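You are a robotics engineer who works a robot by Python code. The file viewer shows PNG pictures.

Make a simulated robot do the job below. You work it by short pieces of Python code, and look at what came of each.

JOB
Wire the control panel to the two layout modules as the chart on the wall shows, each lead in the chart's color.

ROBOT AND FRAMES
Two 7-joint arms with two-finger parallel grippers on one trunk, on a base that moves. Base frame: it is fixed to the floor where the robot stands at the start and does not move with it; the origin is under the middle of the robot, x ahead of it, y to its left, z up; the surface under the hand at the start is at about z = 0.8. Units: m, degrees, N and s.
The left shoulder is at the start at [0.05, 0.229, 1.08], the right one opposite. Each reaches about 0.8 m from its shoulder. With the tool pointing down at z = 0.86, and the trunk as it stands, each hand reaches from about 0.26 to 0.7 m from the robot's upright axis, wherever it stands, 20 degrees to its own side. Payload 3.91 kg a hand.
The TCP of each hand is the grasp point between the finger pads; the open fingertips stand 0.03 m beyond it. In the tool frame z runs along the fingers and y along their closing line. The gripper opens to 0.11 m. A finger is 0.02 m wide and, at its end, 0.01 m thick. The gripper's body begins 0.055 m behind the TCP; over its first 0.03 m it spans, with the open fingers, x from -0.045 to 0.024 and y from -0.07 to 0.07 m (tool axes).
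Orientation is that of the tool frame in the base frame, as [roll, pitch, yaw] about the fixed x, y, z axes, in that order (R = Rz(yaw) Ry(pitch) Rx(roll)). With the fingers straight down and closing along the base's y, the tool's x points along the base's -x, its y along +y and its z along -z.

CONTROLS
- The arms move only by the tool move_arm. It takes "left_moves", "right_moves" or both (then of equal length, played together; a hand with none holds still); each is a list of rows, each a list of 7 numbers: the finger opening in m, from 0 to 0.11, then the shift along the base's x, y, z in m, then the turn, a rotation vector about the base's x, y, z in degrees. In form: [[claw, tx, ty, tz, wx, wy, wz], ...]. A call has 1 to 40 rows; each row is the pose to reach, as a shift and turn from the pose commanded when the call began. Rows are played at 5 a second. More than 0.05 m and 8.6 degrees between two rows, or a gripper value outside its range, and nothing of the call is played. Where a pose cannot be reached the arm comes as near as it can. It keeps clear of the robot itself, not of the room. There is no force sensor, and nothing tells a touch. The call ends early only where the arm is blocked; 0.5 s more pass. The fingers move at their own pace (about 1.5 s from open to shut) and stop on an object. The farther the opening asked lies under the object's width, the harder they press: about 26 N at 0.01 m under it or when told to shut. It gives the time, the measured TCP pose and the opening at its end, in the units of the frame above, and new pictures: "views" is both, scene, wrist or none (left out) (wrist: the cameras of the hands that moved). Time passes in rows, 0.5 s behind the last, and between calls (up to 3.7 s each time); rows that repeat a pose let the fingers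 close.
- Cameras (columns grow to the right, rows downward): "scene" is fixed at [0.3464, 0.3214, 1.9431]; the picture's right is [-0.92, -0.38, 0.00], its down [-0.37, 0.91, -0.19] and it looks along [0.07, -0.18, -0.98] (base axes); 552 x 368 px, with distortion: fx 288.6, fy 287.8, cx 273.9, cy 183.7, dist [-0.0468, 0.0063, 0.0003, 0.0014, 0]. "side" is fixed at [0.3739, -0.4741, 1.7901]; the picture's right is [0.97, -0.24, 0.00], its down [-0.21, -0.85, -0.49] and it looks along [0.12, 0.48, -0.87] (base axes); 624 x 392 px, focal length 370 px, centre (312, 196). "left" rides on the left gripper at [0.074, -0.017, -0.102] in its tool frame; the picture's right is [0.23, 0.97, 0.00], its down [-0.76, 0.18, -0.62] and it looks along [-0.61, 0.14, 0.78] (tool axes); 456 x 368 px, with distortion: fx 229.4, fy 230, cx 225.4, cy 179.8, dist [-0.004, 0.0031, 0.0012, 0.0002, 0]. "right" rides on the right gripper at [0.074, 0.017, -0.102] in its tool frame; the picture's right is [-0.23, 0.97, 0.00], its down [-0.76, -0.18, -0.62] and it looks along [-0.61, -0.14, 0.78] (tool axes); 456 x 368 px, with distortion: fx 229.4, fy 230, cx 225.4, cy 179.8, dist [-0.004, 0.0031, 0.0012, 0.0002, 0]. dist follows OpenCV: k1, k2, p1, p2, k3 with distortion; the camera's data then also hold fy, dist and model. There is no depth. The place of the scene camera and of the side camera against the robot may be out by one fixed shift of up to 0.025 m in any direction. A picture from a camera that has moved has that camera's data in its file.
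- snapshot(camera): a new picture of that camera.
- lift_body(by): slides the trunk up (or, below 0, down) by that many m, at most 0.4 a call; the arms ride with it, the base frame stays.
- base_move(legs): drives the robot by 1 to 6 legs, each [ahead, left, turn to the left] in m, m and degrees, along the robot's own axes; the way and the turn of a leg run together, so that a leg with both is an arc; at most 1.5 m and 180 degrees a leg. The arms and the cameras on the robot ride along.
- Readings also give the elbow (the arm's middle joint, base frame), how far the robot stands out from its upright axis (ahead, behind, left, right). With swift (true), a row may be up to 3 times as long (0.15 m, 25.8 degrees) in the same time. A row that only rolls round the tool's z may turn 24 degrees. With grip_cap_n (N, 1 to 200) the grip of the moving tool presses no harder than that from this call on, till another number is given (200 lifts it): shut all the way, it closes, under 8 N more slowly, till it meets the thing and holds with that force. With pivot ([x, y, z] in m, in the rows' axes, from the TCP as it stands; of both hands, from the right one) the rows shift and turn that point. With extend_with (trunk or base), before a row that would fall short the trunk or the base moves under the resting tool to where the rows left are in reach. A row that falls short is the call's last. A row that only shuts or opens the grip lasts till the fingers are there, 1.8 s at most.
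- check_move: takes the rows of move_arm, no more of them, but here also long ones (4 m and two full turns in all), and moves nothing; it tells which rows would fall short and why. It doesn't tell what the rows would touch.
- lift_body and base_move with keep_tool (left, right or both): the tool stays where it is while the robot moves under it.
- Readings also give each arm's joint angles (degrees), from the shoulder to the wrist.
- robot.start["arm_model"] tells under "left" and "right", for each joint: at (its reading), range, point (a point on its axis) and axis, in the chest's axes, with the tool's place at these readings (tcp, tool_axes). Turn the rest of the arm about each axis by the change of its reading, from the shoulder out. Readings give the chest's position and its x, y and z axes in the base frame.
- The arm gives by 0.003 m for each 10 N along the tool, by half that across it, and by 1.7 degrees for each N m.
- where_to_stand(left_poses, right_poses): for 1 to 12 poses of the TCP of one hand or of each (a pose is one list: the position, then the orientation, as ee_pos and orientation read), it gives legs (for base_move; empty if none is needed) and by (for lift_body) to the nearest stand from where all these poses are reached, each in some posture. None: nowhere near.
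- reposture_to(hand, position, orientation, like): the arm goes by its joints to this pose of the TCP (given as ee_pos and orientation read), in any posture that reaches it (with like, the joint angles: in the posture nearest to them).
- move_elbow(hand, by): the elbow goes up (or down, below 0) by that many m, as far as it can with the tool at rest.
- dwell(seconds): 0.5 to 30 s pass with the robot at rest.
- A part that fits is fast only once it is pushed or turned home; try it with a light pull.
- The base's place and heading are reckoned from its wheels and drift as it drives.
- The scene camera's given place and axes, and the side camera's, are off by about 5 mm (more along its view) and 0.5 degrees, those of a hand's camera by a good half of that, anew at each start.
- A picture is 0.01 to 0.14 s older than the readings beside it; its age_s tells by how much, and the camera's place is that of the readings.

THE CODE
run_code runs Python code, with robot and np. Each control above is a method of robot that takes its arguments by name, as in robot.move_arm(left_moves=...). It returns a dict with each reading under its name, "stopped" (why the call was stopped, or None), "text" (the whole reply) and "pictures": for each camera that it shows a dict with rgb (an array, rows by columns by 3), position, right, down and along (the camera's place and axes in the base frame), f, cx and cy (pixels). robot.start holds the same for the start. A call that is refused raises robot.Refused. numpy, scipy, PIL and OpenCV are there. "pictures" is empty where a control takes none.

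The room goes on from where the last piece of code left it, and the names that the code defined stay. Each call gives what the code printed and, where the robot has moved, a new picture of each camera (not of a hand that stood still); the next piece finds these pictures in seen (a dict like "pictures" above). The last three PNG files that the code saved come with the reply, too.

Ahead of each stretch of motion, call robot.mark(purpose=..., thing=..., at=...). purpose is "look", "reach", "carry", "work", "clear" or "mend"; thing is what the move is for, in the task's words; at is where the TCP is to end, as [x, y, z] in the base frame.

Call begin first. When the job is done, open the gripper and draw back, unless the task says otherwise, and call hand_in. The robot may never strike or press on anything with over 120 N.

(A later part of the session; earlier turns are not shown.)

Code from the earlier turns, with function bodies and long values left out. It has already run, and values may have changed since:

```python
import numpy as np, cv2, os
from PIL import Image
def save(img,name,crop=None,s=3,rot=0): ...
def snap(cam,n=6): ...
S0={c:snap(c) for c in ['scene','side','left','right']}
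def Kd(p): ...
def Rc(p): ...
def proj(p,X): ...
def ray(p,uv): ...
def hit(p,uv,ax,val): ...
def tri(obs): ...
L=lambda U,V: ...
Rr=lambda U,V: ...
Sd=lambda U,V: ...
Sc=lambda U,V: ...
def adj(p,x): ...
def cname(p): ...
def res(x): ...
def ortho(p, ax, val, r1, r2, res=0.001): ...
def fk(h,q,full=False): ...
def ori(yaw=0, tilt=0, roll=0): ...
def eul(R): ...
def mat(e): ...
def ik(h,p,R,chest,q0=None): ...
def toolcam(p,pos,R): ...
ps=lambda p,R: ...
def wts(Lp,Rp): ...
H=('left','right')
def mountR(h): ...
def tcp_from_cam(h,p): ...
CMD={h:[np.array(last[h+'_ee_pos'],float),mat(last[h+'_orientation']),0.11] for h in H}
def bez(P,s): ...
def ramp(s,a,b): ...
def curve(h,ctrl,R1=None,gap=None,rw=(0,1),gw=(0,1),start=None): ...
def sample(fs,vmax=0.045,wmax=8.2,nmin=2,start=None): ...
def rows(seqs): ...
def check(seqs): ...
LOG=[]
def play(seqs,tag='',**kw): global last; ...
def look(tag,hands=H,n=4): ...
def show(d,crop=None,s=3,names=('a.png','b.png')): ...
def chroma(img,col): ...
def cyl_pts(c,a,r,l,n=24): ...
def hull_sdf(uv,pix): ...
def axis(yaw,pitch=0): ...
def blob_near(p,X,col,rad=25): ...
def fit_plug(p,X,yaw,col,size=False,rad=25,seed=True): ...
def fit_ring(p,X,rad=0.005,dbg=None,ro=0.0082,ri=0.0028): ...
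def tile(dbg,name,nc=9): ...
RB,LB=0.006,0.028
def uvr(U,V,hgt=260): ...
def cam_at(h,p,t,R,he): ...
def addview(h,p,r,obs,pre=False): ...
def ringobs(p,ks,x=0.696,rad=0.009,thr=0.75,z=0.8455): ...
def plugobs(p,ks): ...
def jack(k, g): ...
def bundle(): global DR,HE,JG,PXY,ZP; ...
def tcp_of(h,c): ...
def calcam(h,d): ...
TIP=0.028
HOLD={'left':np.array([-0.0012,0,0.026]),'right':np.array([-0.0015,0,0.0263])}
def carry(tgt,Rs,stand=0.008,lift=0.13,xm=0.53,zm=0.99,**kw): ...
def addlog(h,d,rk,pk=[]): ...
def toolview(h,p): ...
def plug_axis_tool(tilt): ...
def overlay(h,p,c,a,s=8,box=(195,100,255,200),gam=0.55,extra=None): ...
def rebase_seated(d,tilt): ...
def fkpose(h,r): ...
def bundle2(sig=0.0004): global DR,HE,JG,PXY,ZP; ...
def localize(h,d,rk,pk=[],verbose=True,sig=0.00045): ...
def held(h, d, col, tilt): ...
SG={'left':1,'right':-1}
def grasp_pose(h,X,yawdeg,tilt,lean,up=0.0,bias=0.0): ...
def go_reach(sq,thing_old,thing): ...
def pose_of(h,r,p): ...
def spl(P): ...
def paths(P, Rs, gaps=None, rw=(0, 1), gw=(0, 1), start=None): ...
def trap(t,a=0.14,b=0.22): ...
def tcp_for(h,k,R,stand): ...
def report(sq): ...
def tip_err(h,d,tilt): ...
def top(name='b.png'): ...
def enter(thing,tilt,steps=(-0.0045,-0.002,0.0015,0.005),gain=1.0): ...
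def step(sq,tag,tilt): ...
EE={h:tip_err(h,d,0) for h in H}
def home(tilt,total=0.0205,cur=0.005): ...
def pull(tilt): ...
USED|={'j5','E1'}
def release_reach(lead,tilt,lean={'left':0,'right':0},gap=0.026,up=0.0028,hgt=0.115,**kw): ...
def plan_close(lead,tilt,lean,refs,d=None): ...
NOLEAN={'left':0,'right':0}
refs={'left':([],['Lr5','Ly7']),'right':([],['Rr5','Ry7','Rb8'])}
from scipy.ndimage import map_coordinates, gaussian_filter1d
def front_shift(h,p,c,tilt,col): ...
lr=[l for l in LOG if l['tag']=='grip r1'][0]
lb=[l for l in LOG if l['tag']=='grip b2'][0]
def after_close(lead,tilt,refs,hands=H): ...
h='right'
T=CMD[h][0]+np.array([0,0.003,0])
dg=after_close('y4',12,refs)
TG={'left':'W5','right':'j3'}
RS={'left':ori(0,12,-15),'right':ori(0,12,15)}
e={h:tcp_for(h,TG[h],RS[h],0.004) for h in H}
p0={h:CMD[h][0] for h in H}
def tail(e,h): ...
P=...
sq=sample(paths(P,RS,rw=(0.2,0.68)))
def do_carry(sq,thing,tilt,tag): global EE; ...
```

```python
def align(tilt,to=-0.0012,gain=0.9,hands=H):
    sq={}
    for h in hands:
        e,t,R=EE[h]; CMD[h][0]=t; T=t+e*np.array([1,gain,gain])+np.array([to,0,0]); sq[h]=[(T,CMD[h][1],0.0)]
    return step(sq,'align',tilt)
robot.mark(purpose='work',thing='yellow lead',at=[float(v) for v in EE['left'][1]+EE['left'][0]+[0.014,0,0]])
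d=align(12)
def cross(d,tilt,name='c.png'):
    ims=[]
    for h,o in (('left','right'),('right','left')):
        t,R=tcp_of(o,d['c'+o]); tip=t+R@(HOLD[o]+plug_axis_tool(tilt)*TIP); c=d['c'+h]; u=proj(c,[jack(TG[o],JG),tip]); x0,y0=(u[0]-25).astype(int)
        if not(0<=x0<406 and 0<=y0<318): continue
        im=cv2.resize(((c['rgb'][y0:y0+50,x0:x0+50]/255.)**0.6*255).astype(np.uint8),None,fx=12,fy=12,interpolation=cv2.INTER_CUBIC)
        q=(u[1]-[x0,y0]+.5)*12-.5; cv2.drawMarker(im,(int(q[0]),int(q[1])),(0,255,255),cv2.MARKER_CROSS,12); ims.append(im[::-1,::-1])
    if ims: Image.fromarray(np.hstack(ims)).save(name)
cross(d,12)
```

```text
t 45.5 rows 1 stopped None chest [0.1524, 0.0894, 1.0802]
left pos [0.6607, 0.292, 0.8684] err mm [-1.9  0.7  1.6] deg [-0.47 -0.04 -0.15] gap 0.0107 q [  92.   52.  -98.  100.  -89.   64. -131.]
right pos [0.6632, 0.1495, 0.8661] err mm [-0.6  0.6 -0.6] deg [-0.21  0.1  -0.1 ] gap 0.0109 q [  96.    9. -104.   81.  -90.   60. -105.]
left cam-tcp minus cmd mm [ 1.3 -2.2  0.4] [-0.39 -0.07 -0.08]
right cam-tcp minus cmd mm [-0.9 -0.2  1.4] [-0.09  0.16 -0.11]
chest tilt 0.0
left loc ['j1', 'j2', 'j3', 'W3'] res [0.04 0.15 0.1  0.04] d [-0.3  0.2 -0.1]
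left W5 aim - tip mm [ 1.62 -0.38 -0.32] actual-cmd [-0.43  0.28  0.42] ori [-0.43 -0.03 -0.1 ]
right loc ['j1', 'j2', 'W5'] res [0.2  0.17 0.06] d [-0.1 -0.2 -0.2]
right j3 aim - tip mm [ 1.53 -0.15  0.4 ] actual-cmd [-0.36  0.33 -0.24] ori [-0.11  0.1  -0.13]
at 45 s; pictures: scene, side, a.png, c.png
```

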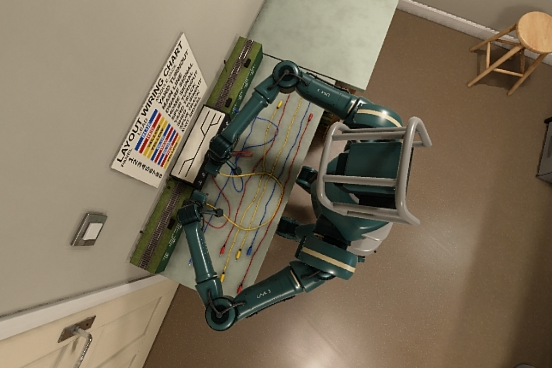

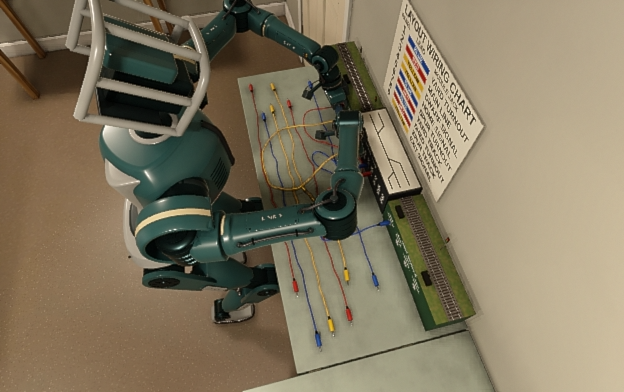

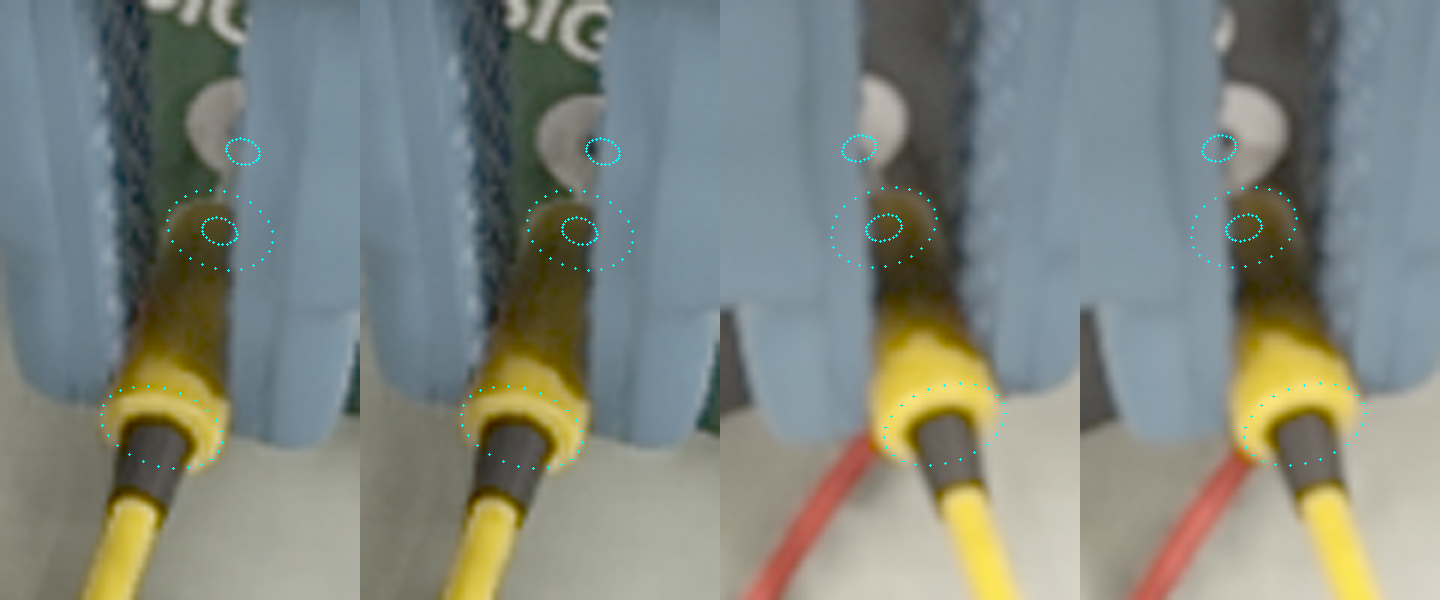

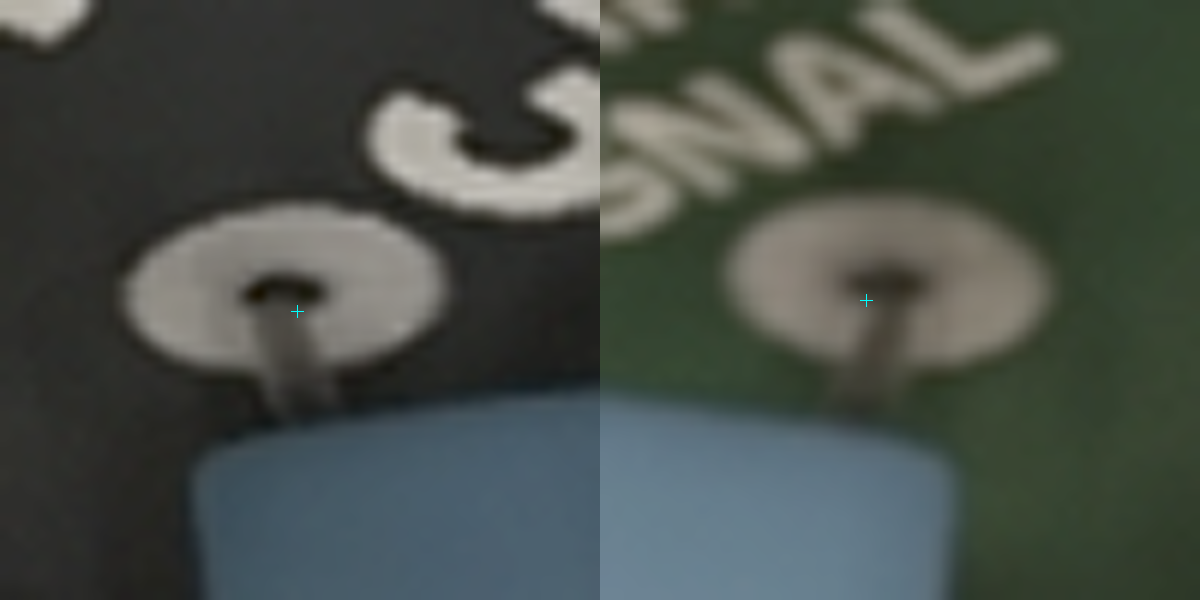

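```python
def insert(thing,tilt):
    d=enter(thing,tilt,steps=(0.0015,0.005),gain=0.7)
    if all(EE[h][0][0]<-0.0028 for h in H): d=home(tilt); return True
    print('NOT ENTERED'); return False
ok=insert('yellow lead',12); cross(LOG[-1],12)
```

```text
t 46.4 rows 2 stopped None chest [0.1511, 0.0889, 1.0814]
left pos [0.668, 0.2915, 0.8696] err mm [-0.8  0.1  2.6] deg [-0.19  0.18 -0.18] gap 0.0107 q [  92.   51.  -98.   98.  -88.   64. -132.]
right pos [0.6675, 0.1495, 0.8679] err mm [-2.4  0.4  1.2] deg [-0.2   0.3  -0.19] gap 0.0109 q [  95.    8. -104.   80.  -89.   61. -106.]
left cam-tcp minus cmd mm [2.1 0.2 2.9] [-0.17  0.16 -0.04]
right cam-tcp minus cmd mm [-1.2 -1.9  1.2] [-0.12  0.23 -0.21]
chest tilt 0.0007
left loc ['j1', 'j2', 'W3'] res [0.07 0.01 0.09] d [-0.1 -0.3 -1.2]
left W5 aim - tip mm [-5.01 -0.37 -0.79] actual-cmd [0.1  0.17 0.83] ori [-0.28  0.17 -0.06]
right loc ['j1', 'j2', 'j7'] res [0.05 0.09 0.05] d [ 0.4  0.3 -0.6]
right j3 aim - tip mm [-3.61  0.15 -0.3 ] actual-cmd [-1.31 -0.16  0.53] ori [-0.17  0.29 -0.14]
t 47.4 rows 4 stopped None chest [0.148, 0.0886, 1.0807]
left pos [0.6773, 0.2924, 0.8698] err mm [-7.   1.3  5. ] deg [-0.12  0.78 -0.36] gap 0.0107 q [  91.   49.  -98.   94.  -87.   65. -134.]
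right pos [0.6764, 0.149, 0.8688] err mm [-9.  -0.2  4.1] deg [-0.27  0.8   0.09] gap 0.0109 q [  94.    7. -103.   76.  -88.   62. -110.]
left cam-tcp minus cmd mm [-4.7 -1.7  4.3] [-0.13  0.7  -0.38]
right cam-tcp minus cmd mm [-6.  -1.8  2.9] [-0.27  0.7   0.02]
chest tilt 0.0039
left loc ['j1', 'j2', 'W3'] res [0.03 0.08 0.09] d [ 0.3 -0.  -0.7]
left W5 aim - tip mm [-14.17  -0.36  -0.79] actual-cmd [-5.98  0.51  3.39] ori [-0.21  0.74 -0.26]
right loc ['j1', 'j2', 'j7'] res [0.1  0.08 0.03] d [ 0.9 -0.2 -0.4]
right j3 aim - tip mm [-13.28   0.13  -0.38] actual-cmd [-6.92 -0.33  2.9 ] ori [-0.3   0.75  0.11]
at 47 s; pictures: scene, right, left, side, a.png, c.png
```

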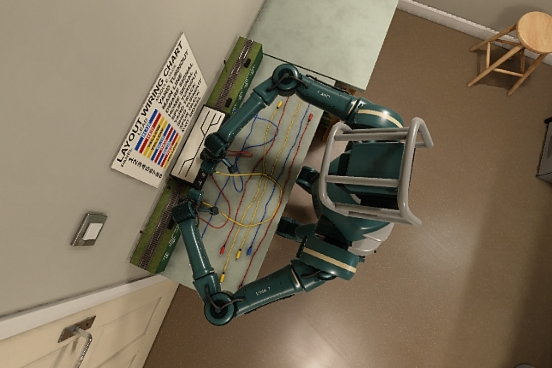

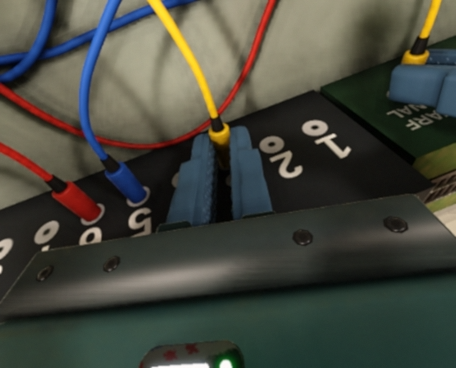

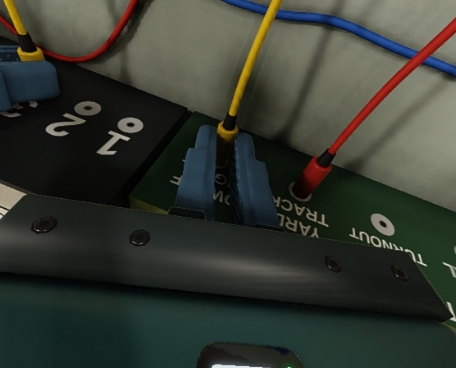

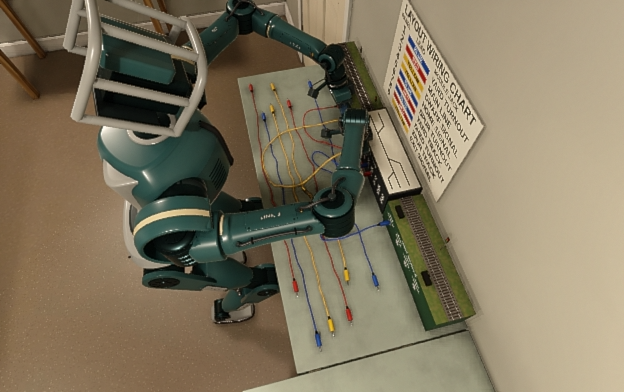

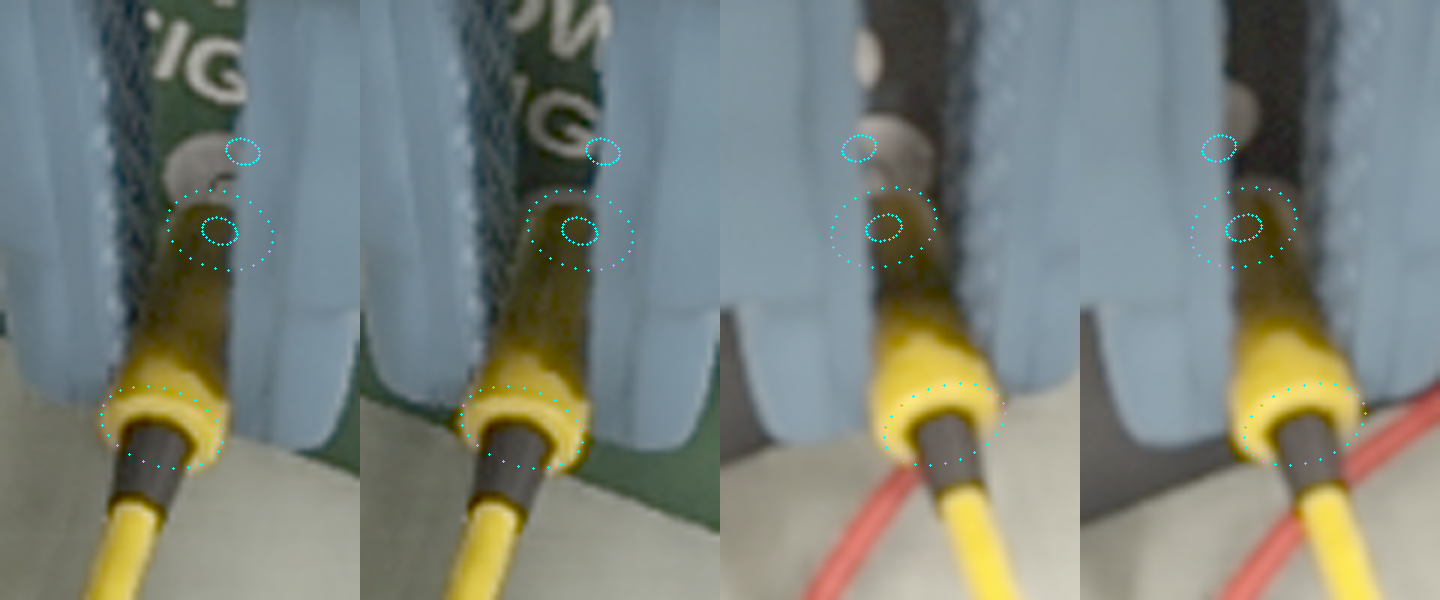

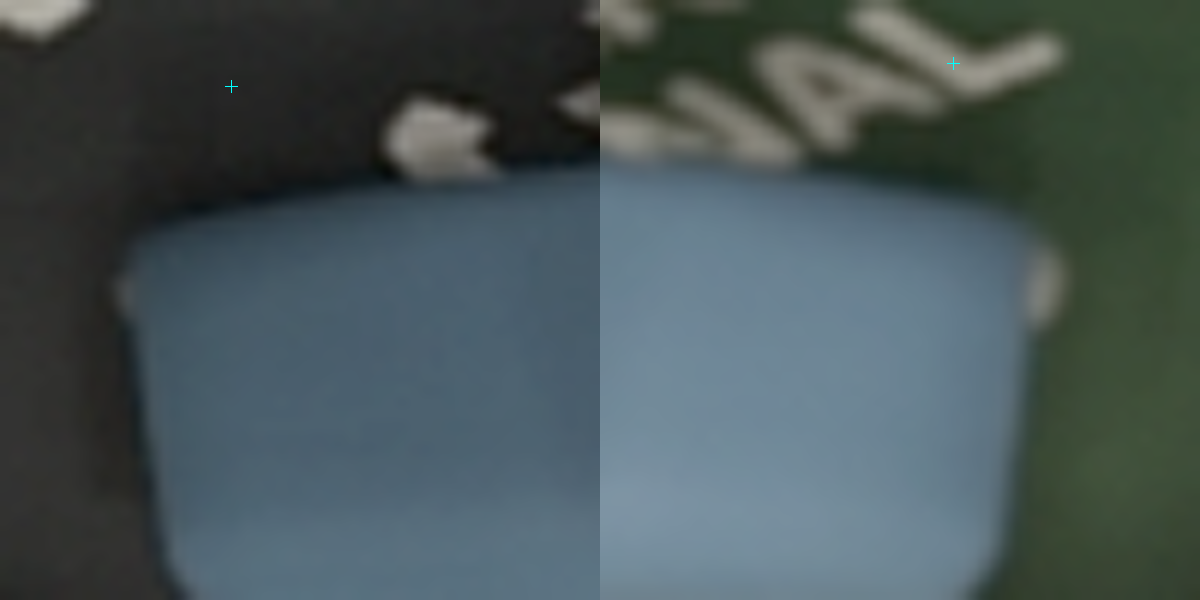

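```python
d=pull(12); V=top()
def locate(V,keys):
    for k in keys:
        o=[]
        for c in V:
            u=blob_near(V[c],PXY[k],k[1],rad=8)
            o.append(None if u is None else np.round((hit(V[c],u,2,ZP)[0]-PXY[k])[:2]*1000,1))
        print(k,o)
locate(V,[s+k for k in ('b3','y6','r5','y7','b8','r9') for s in 'LR'])
```

```text
t 48.1 rows 2 stopped None chest [0.1517, 0.088, 1.0799]
left pos [0.6771, 0.2924, 0.8696] err mm [0.7 0.8 1.7] deg [-0.29  0.37 -0.4 ] gap 0.0107 q [  91.   50.  -98.   96.  -88.   64. -133.]
right pos [0.676, 0.1489, 0.8685] err mm [-0.5 -0.   1.2] deg [-0.01  0.09 -0.16] gap 0.0109 q [  95.    8. -103.   78.  -89.   61. -108.]
left cam-tcp minus cmd mm [ 1.4 -1.4  0.7] [-0.31  0.44 -0.25]
right cam-tcp minus cmd mm [ 1.9 -0.6  0.6] [ 0.04  0.06 -0.05]
chest tilt -0.0002
left loc ['j1', 'j2', 'W3'] res [0.04 0.09 0.06] d [1.  0.5 0.1]
left W5 aim - tip mm [-14.17  -0.26  -0.86] actual-cmd [ 1.87 -0.06  0.18] ori [-0.36  0.46 -0.21]
right loc ['j1', 'j2', 'j7'] res [0.   0.02 0.04] d [ 0.8  0.6 -0.5]
right j3 aim - tip mm [-13.19   0.15  -0.48] actual-cmd [ 1.59 -0.04 -0.03] ori [ 0.04  0.07 -0.11]
Lb3 [None, array([ 0.3, -4.1])]
Rb3 [None, array([-1.5, -2.1])]
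Ly6 [array([-0. , -0.1]), array([1.5, 2.8])]
Ry6 [array([-2.2, -6. ]), array([-1. , -4.4])]
Lr5 [array([-1.3, -0.5]), array([-0.5,  0.3])]
Rr5 [None, array([-2.8, -2.6])]
Ly7 [array([-0.8, -0.1]), array([-0.9,  3.2])]
Ry7 [None, array([-3.4, -2.9])]
Lb8 [array([-1.5, -0.1]), array([-1.4,  3.2])]
Rb8 [None, array([-3.8, -1.7])]
Lr9 [None, array([-0.5, -0.7])]
Rr9 [array([-3.2, -1.6]), array([-3.3, -2.2])]
at 48 s; pictures: scene, side, a.png, b.png
```

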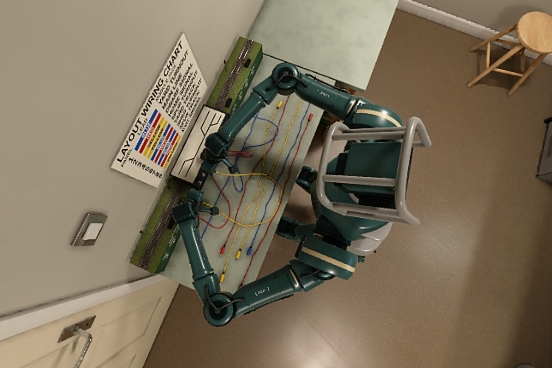

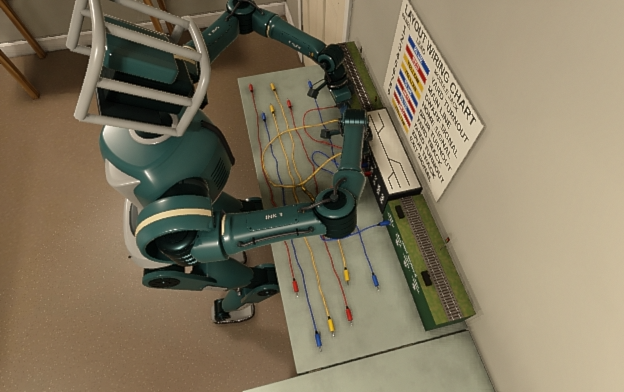

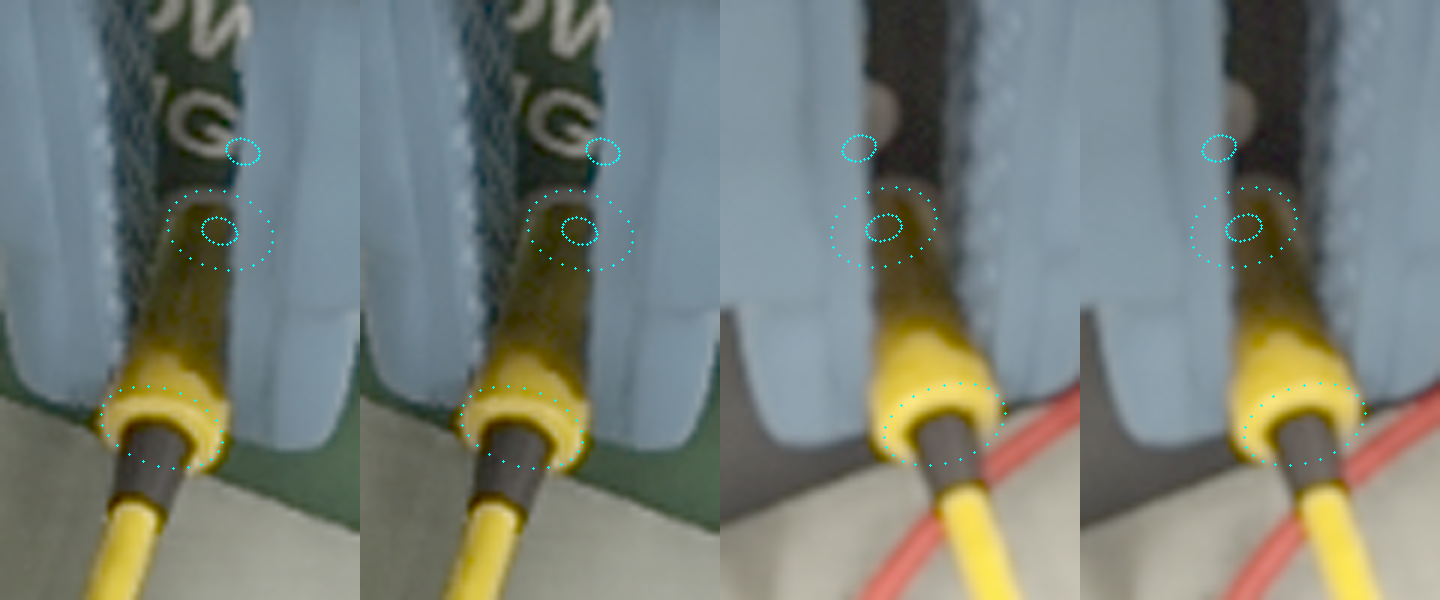

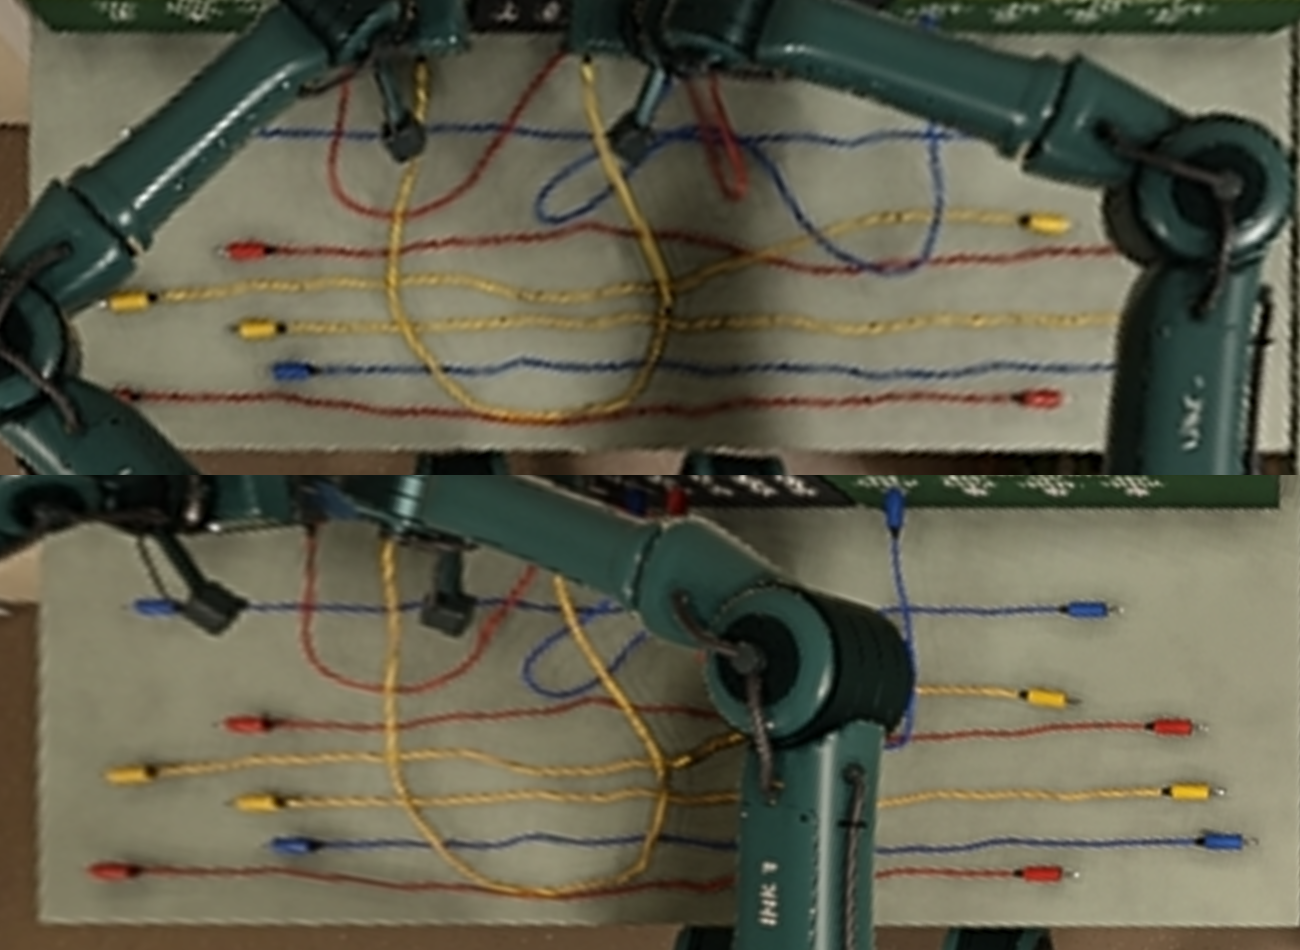

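```python
USED|={'W5','j3'}
def grasp_pose(h,X,yawdeg,tilt,lean,up=0.0,bias=0.0):
    R=ori(yawdeg,tilt,-lean*SG[h]); return X+np.array([bias,0,up])-axis(np.radians(yawdeg))*0.0018-R[:,2]*0.026,R
sq=release_reach('b3',12); report(sq)
if 'every row' in check(sq):
    go_reach(sq,'yellow lead','blue lead'); d=look('at b3'); show(d,(0,0,456,260),2); V=top('c.png')
```

```text
[0.676 0.292 0.868] [0.677 0.149 0.867] sep 0.143 yaw 3.0
[0.674 0.294 0.876] [0.675 0.146 0.876] sep 0.147 yaw 3.0
[0.667 0.301 0.899] [0.668 0.135 0.899] sep 0.166 yaw 3.0
[0.656 0.315 0.928] [0.657 0.106 0.927] sep 0.209 yaw 3.0
[0.649 0.33  0.943] [0.649 0.076 0.943] sep 0.254 yaw 9.0
[0.644 0.346 0.952] [0.644 0.043 0.952] sep 0.303 yaw 16.0
[0.639 0.365 0.958] [0.639 0.004 0.958] sep 0.361 yaw 24.0
[0.635 0.387 0.961] [ 0.635 -0.038  0.961] sep 0.424 yaw 32.0
[0.631 0.408 0.961] [ 0.631 -0.08   0.96 ] sep 0.487 yaw 40.0
[0.628 0.428 0.958] [ 0.628 -0.119  0.958] sep 0.547 yaw 48.0
[0.625 0.445 0.952] [ 0.625 -0.152  0.952] sep 0.597 yaw 56.0
[0.622 0.458 0.944] [ 0.623 -0.178  0.944] sep 0.636 yaw 63.0
[0.62  0.468 0.934] [ 0.62  -0.198  0.934] sep 0.666 yaw 71.0
[0.619 0.475 0.923] [ 0.619 -0.212  0.923] sep 0.687 yaw 79.0
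[0.617 0.48  0.911] [ 0.617 -0.222  0.911] sep 0.702 yaw 87.0
[0.615 0.486 0.887] [ 0.615 -0.234  0.887] sep 0.72 yaw 90.0
[0.615 0.489 0.859] [ 0.615 -0.238  0.859] sep 0.727 yaw 90.0
[0.615 0.489 0.842] [ 0.615 -0.239  0.842] sep 0.728 yaw 90.0
[0.615 0.489 0.836] [ 0.615 -0.239  0.836] sep 0.728 yaw 90.0
every row is in reach
t 48.6 rows 1 stopped None chest [0.1512, 0.0879, 1.08]
left pos [0.6775, 0.2917, 0.8696] err mm [1.1 0.1 1.7] deg [-0.18 -0.02 -0.19] gap 0.0207 q [  91.   50.  -98.   96.  -88.   64. -133.]
right pos [0.6761, 0.1488, 0.8667] err mm [-0.4 -0.1 -0.6] deg [ 0.08  0.08 -0.14] gap 0.0197 q [  95.    8. -103.   78.  -89.   61. -108.]
t 52.6 rows 18 stopped None chest [0.1518, 0.0886, 1.0794]
left pos [0.6149, 0.4894, 0.8357] err mm [ 0.3  0.7 -0.4] deg [-0.1  -0.1  -0.02] gap 0.0254 q [  95.   64. -107.   96.  -99.   84.  -56.]
right pos [0.6144, -0.2406, 0.8369] err mm [-0.3 -1.8  0.8] deg [ 0.1   0.39 -0.18] gap 0.0258 q [ 104.   53. -120.  100.  -93.   79.  -45.]
left cam-tcp minus cmd mm [ 2.6 -0.8  0.8] [-0.   -0.14  0.01]
right cam-tcp minus cmd mm [ 0.2 -1.9  1.4] [ 0.06  0.36 -0.29]
at 53 s; pictures: scene, right, left, side, a.png, b.png, c.png
```

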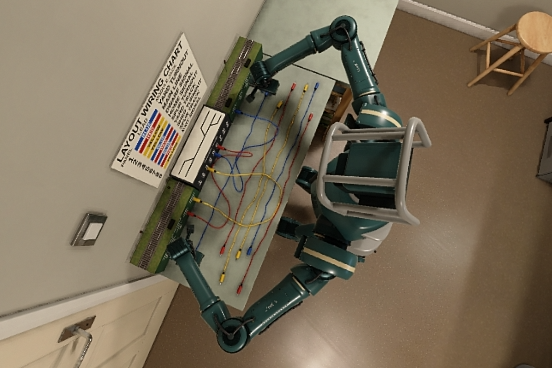

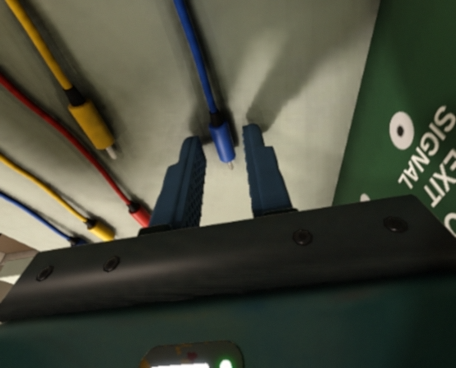

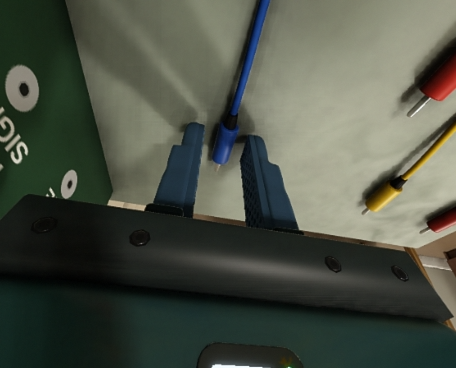

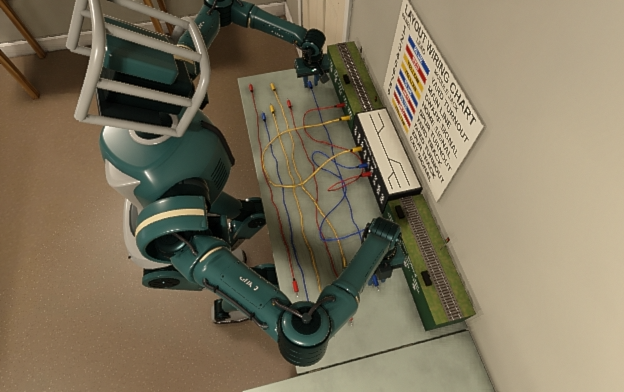

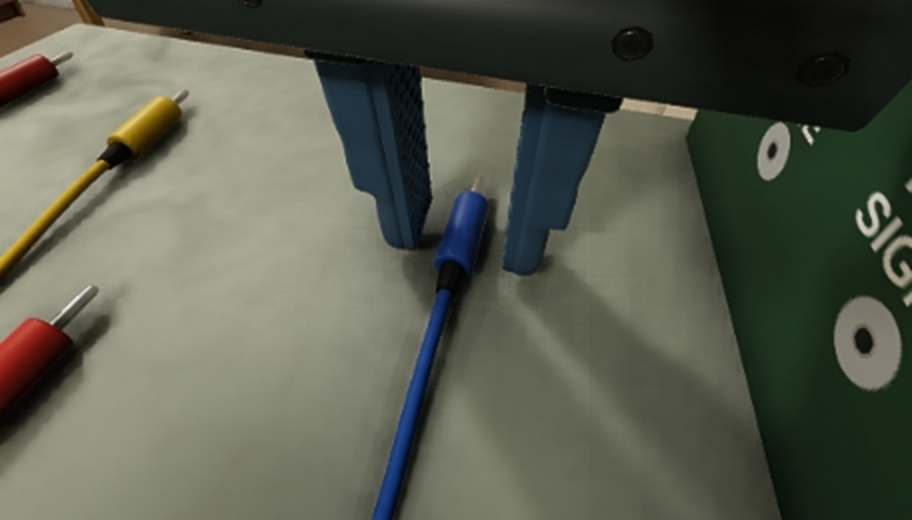

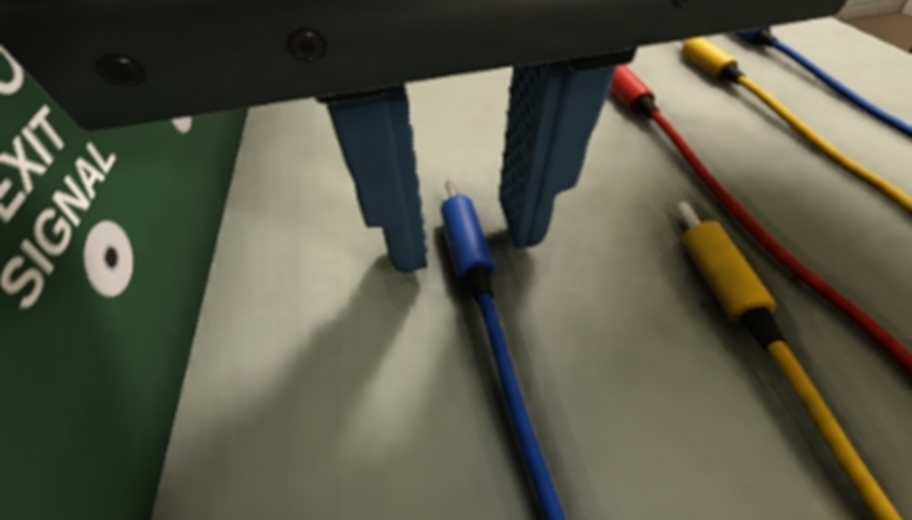

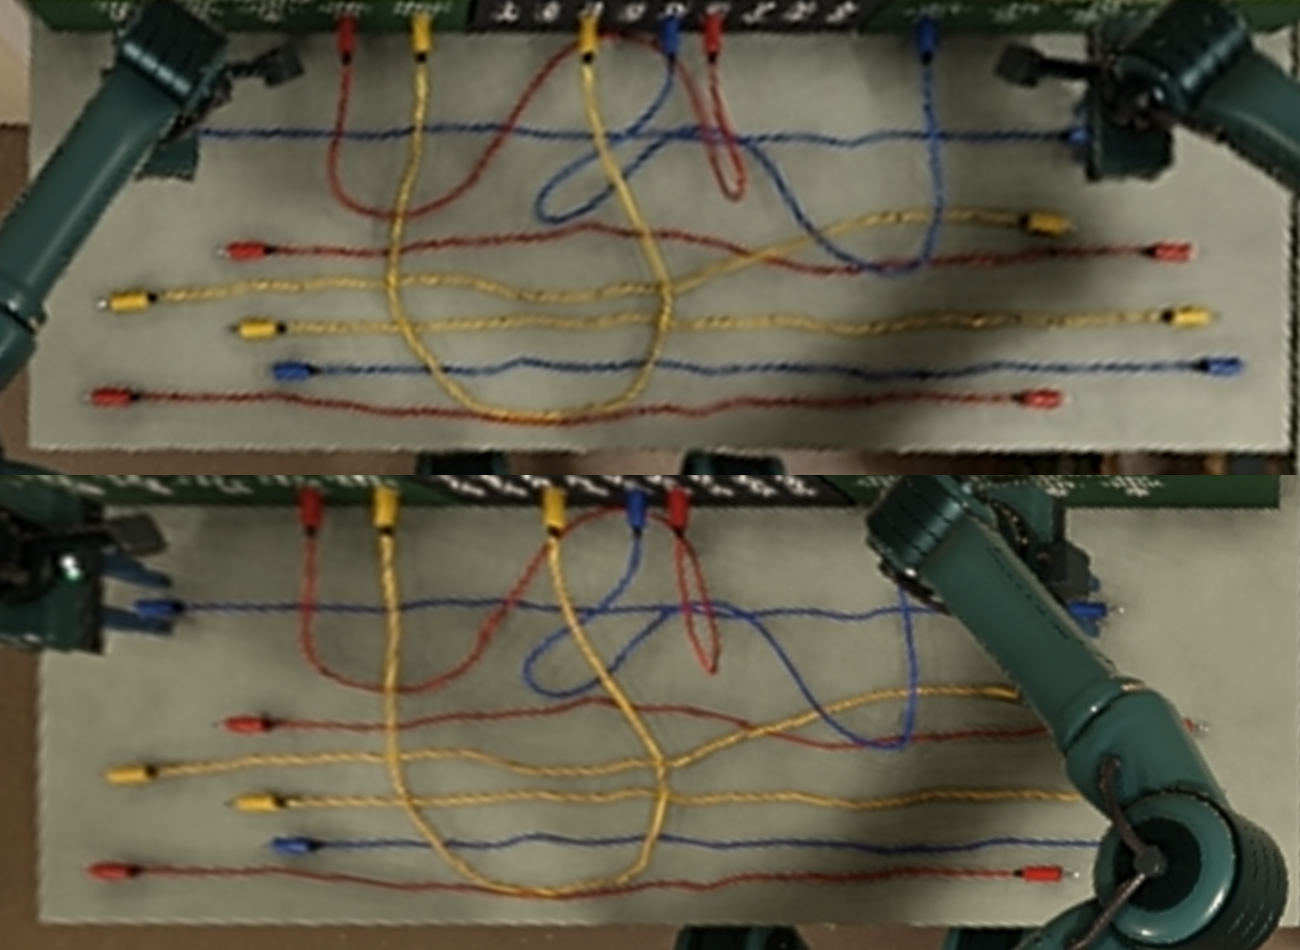

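```python
refs={'left':(['W1','W2'],['Ly6']),'right':(['E3'],['Ry6'])}
def do_close(lead,tilt,refs,thing,lean=NOLEAN):
    sq=plan_close(lead,tilt,lean,refs)
    assert all(np.linalg.norm(sq[h][0][0]-CMD[h][0])<0.009 for h in H)
    robot.mark(purpose='reach',thing=thing,at=[float(v) for v in sq['left'][-1][0]])
    play(sq); return after_close(lead,tilt,refs)
dg=do_close('b3',12,refs,'blue lead')
AIM=np.array([0,0.0002,-0.001])
TG={'left':'W3','right':'j1'}; RS={'left':ori(0,12,-5),'right':ori(0,12,10)}
e={h:tcp_for(h,TG[h],RS[h],0.0045) for h in H}; p0={h:CMD[h][0] for h in H}
P={'left':[p0['left']+[-0.003,-0.003,0.03],[0.60,0.465,0.89],[0.585,0.44,0.915],[0.58,0.42,0.925],[0.585,0.412,0.92],[0.595,0.41,0.91]]+tail(e['left'],'left'),
   'right':[p0['right']+[-0.006,0.006,0.035],[0.53,-0.215,0.93],[0.42,-0.19,1.02],[0.44,0.0,1.11],[0.55,0.17,1.07],[0.595,0.205,0.97]]+tail(e['right'],'right')}
sq=sample(paths(P,RS,rw=(0.2,0.68))); report(sq); check(sq)
```

```text
left loc ['W1', 'W2', 'Ly6'] res [0.92 0.27 0.39] d [-0.8 -0.5  0.5]
left plug [0.6141 0.4956 0.8079] moved [-0.5 -0.4  0. ] yaw 90.2 fit 0.291 corr mm [-1.2  0.3 -3.5] act-cmd [ 0.7 -0.7  0.7]
right loc ['E3', 'Ry6'] res [0.12 0.17] d [-1.   2.7  1.6]
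right plug [ 0.6135 -0.2454  0.8079] moved [-1.1  0.7  0. ] yaw -90.9 fit 0.32 corr mm [-0.2  0.  -5.3] act-cmd [-0.8  0.7  2.5]
t 53.3 rows 2 stopped None chest [0.1519, 0.0899, 1.0795]
left pos [0.6128, 0.4882, 0.8317] err mm [-1.3 -0.1 -1.6] deg [-0.1  -0.1  -0.02] gap 0.0109 q [  95.   64. -108.   97.  -99.   83.  -56.]
right pos [0.6135, -0.2404, 0.8329] err mm [-0.1 -2.2 -0.4] deg [ 0.1   0.39 -0.18] gap 0.0108 q [ 105.   53. -122.  100.  -92.   78.  -44.]
left cam-tcp minus cmd mm [-0.2  0.1 -0.2] [-0.03 -0.19  0.07]
right cam-tcp minus cmd mm [ 1.5 -3.2  0. ] [-0.06  0.38 -0.3 ]
left loc ['Ly6'] res [0.1] d [-1.6 -1.3  0.2]
left hold [-0.0006  0.      0.0247] front [12.9 13.  13.1]
right loc ['E3', 'Ry6'] res [0.12 0.17] d [-1.6  2.9  1.6]
right hold [-0.0002  0.      0.0266] front [13.3 13.2 12.8]
[0.611 0.488 0.837] [ 0.612 -0.236  0.84 ] sep 0.724 yaw 90.0
[0.61  0.485 0.849] [ 0.605 -0.233  0.856] sep 0.719 yaw 90.0
[0.607 0.48  0.864] [ 0.588 -0.228  0.879] sep 0.709 yaw 90.0
[0.603 0.473 0.878] [ 0.558 -0.221  0.907] sep 0.696 yaw 90.0
[0.599 0.465 0.889] [ 0.525 -0.214  0.934] sep 0.684 yaw 90.0
[0.595 0.457 0.898] [ 0.493 -0.205  0.961] sep 0.672 yaw 90.0
[0.591 0.449 0.906] [ 0.464 -0.191  0.989] sep 0.657 yaw 89.0
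[0.587 0.441 0.912] [ 0.443 -0.165  1.018] sep 0.633 yaw 81.0
[0.584 0.435 0.916] [ 0.434 -0.131  1.042] sep 0.599 yaw 75.0
[0.583 0.43  0.919] [ 0.435 -0.093  1.062] sep 0.562 yaw 69.0
[0.582 0.426 0.921] [ 0.441 -0.053  1.077] sep 0.523 yaw 64.0
[0.582 0.423 0.922] [ 0.452 -0.012  1.087] sep 0.483 yaw 59.0
[0.582 0.42  0.923] [0.468 0.028 1.091] sep 0.441 yaw 53.0
[0.582 0.417 0.922] [0.487 0.067 1.089] sep 0.4 yaw 48.0
[0.584 0.415 0.921] [0.509 0.103 1.081] sep 0.358 yaw 43.0
[0.585 0.414 0.92 ] [0.531 0.137 1.066] sep 0.317 yaw 37.0
[0.588 0.412 0.917] [0.554 0.166 1.044] sep 0.278 yaw 30.0
[0.591 0.411 0.915] [0.573 0.186 1.015] sep 0.247 yaw 22.0
[0.594 0.41  0.911] [0.586 0.197 0.986] sep 0.225 yaw 14.0
[0.597 0.409 0.908] [0.594 0.204 0.958] sep 0.211 yaw 6.0
[0.601 0.408 0.904] [0.601 0.208 0.93 ] sep 0.201 yaw 1.0
[0.611 0.406 0.892] [0.612 0.212 0.898] sep 0.194 yaw 1.0
[0.627 0.404 0.875] [0.627 0.214 0.877] sep 0.19 yaw 1.0
[0.644 0.403 0.868] [0.644 0.215 0.869] sep 0.188 yaw 1.0
[0.656 0.403 0.867] [0.656 0.215 0.868] sep 0.188 yaw 1.0
[0.659 0.403 0.867] [0.659 0.215 0.868] sep 0.188 yaw 1.0
every row is in reach
at 53 s; pictures: scene, right, left, side, a.png
```

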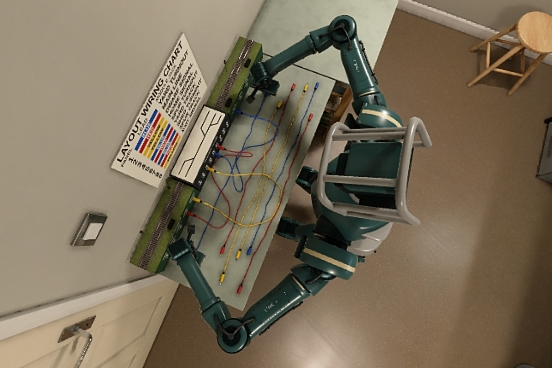

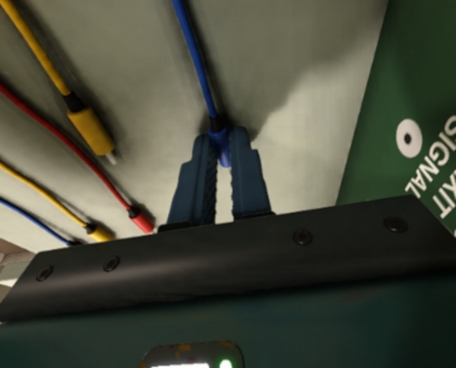

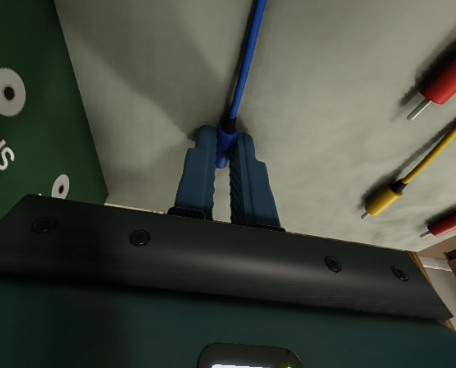

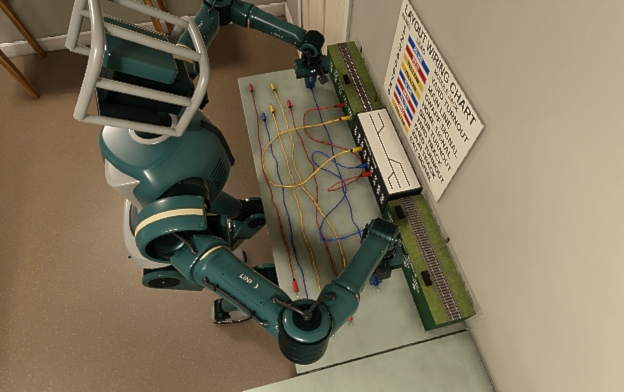

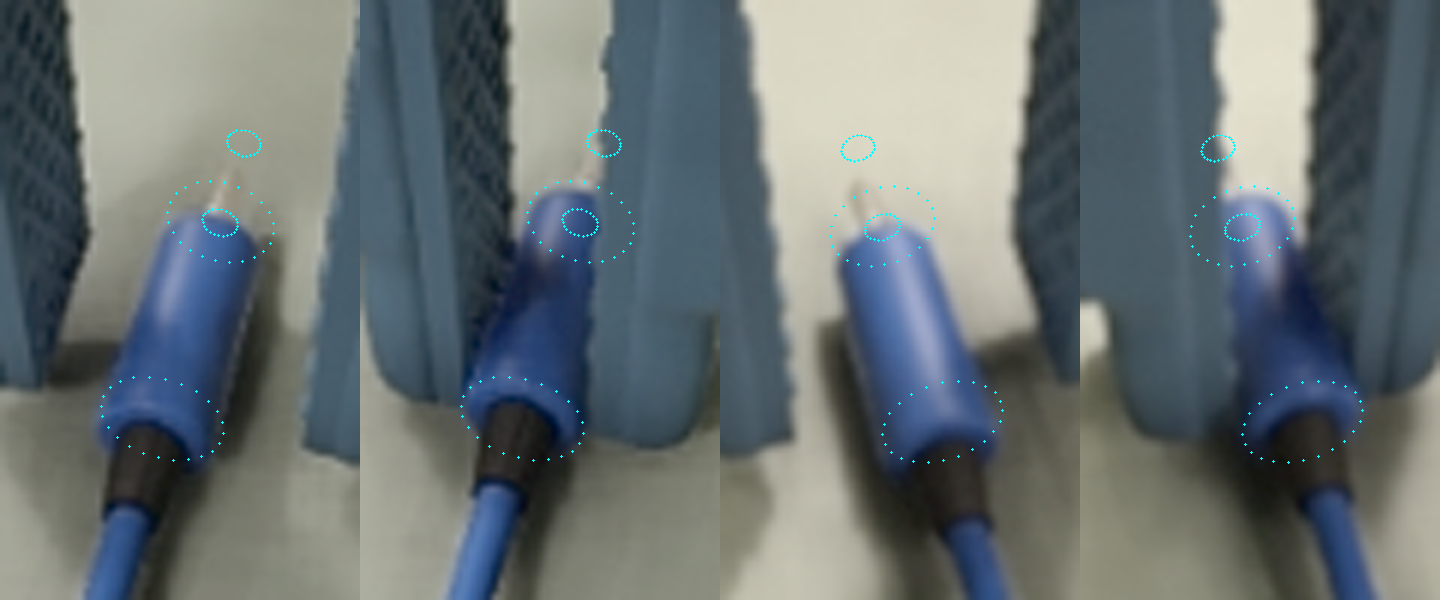

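```python
def set_depth(h,z):
    c=toolview(h,S0[h])['position']; v=HOLD[h]-c; HOLD[h]=(c+v*(z-c[2])/v[2])*[1,0,1]
set_depth('left',0.0257); set_depth('right',0.0261); AIM=np.array([0,0.0002,-0.0009]); print(HOLD)
d=do_carry(sq,'blue lead',12,'b3')
```

```text
{'left': array([-0.0012,  0.    ,  0.0257]), 'right': array([0.0001, 0.    , 0.0261])}
t 58.9 rows 26 stopped None chest [0.1516, 0.0901, 1.0761]
left pos [0.6609, 0.4039, 0.8675] err mm [1.6 1.  0.8] deg [-0.38 -0.05  0.06] gap 0.0109 q [  97.   61. -104.   97.  -90.   69. -143.]
right pos [0.6616, 0.214, 0.8655] err mm [ 2.2 -1.  -2.9] deg [-0.01  0.32 -0.09] gap 0.0108 q [  96.   -6. -105.   67.  -86.   65. -106.]
left cam-tcp minus cmd mm [ 3.6 -1.   2.4] [-0.32 -0.14  0.06]
right cam-tcp minus cmd mm [ 2.2 -2.9 -3.6] [-0.12  0.17 -0.23]
left loc ['W1', 'W2'] res [0.1  0.08] d [-0.   0.1 -0.5]
left W3 aim - tip mm [ 0.86 -0.93  0.03] actual-cmd [2.8  1.11 0.66] ori [-0.37 -0.12  0.08]
right loc ['j4'] res [0.03] d [ 0.1 -0.5  0.6]
right j1 aim - tip mm [3.19 1.7  2.7 ] actual-cmd [ 1.81 -1.53 -3.09] ori [-0.06  0.26 -0.13]
at 59 s; pictures: scene, right, left, side, a.png, b.png
```

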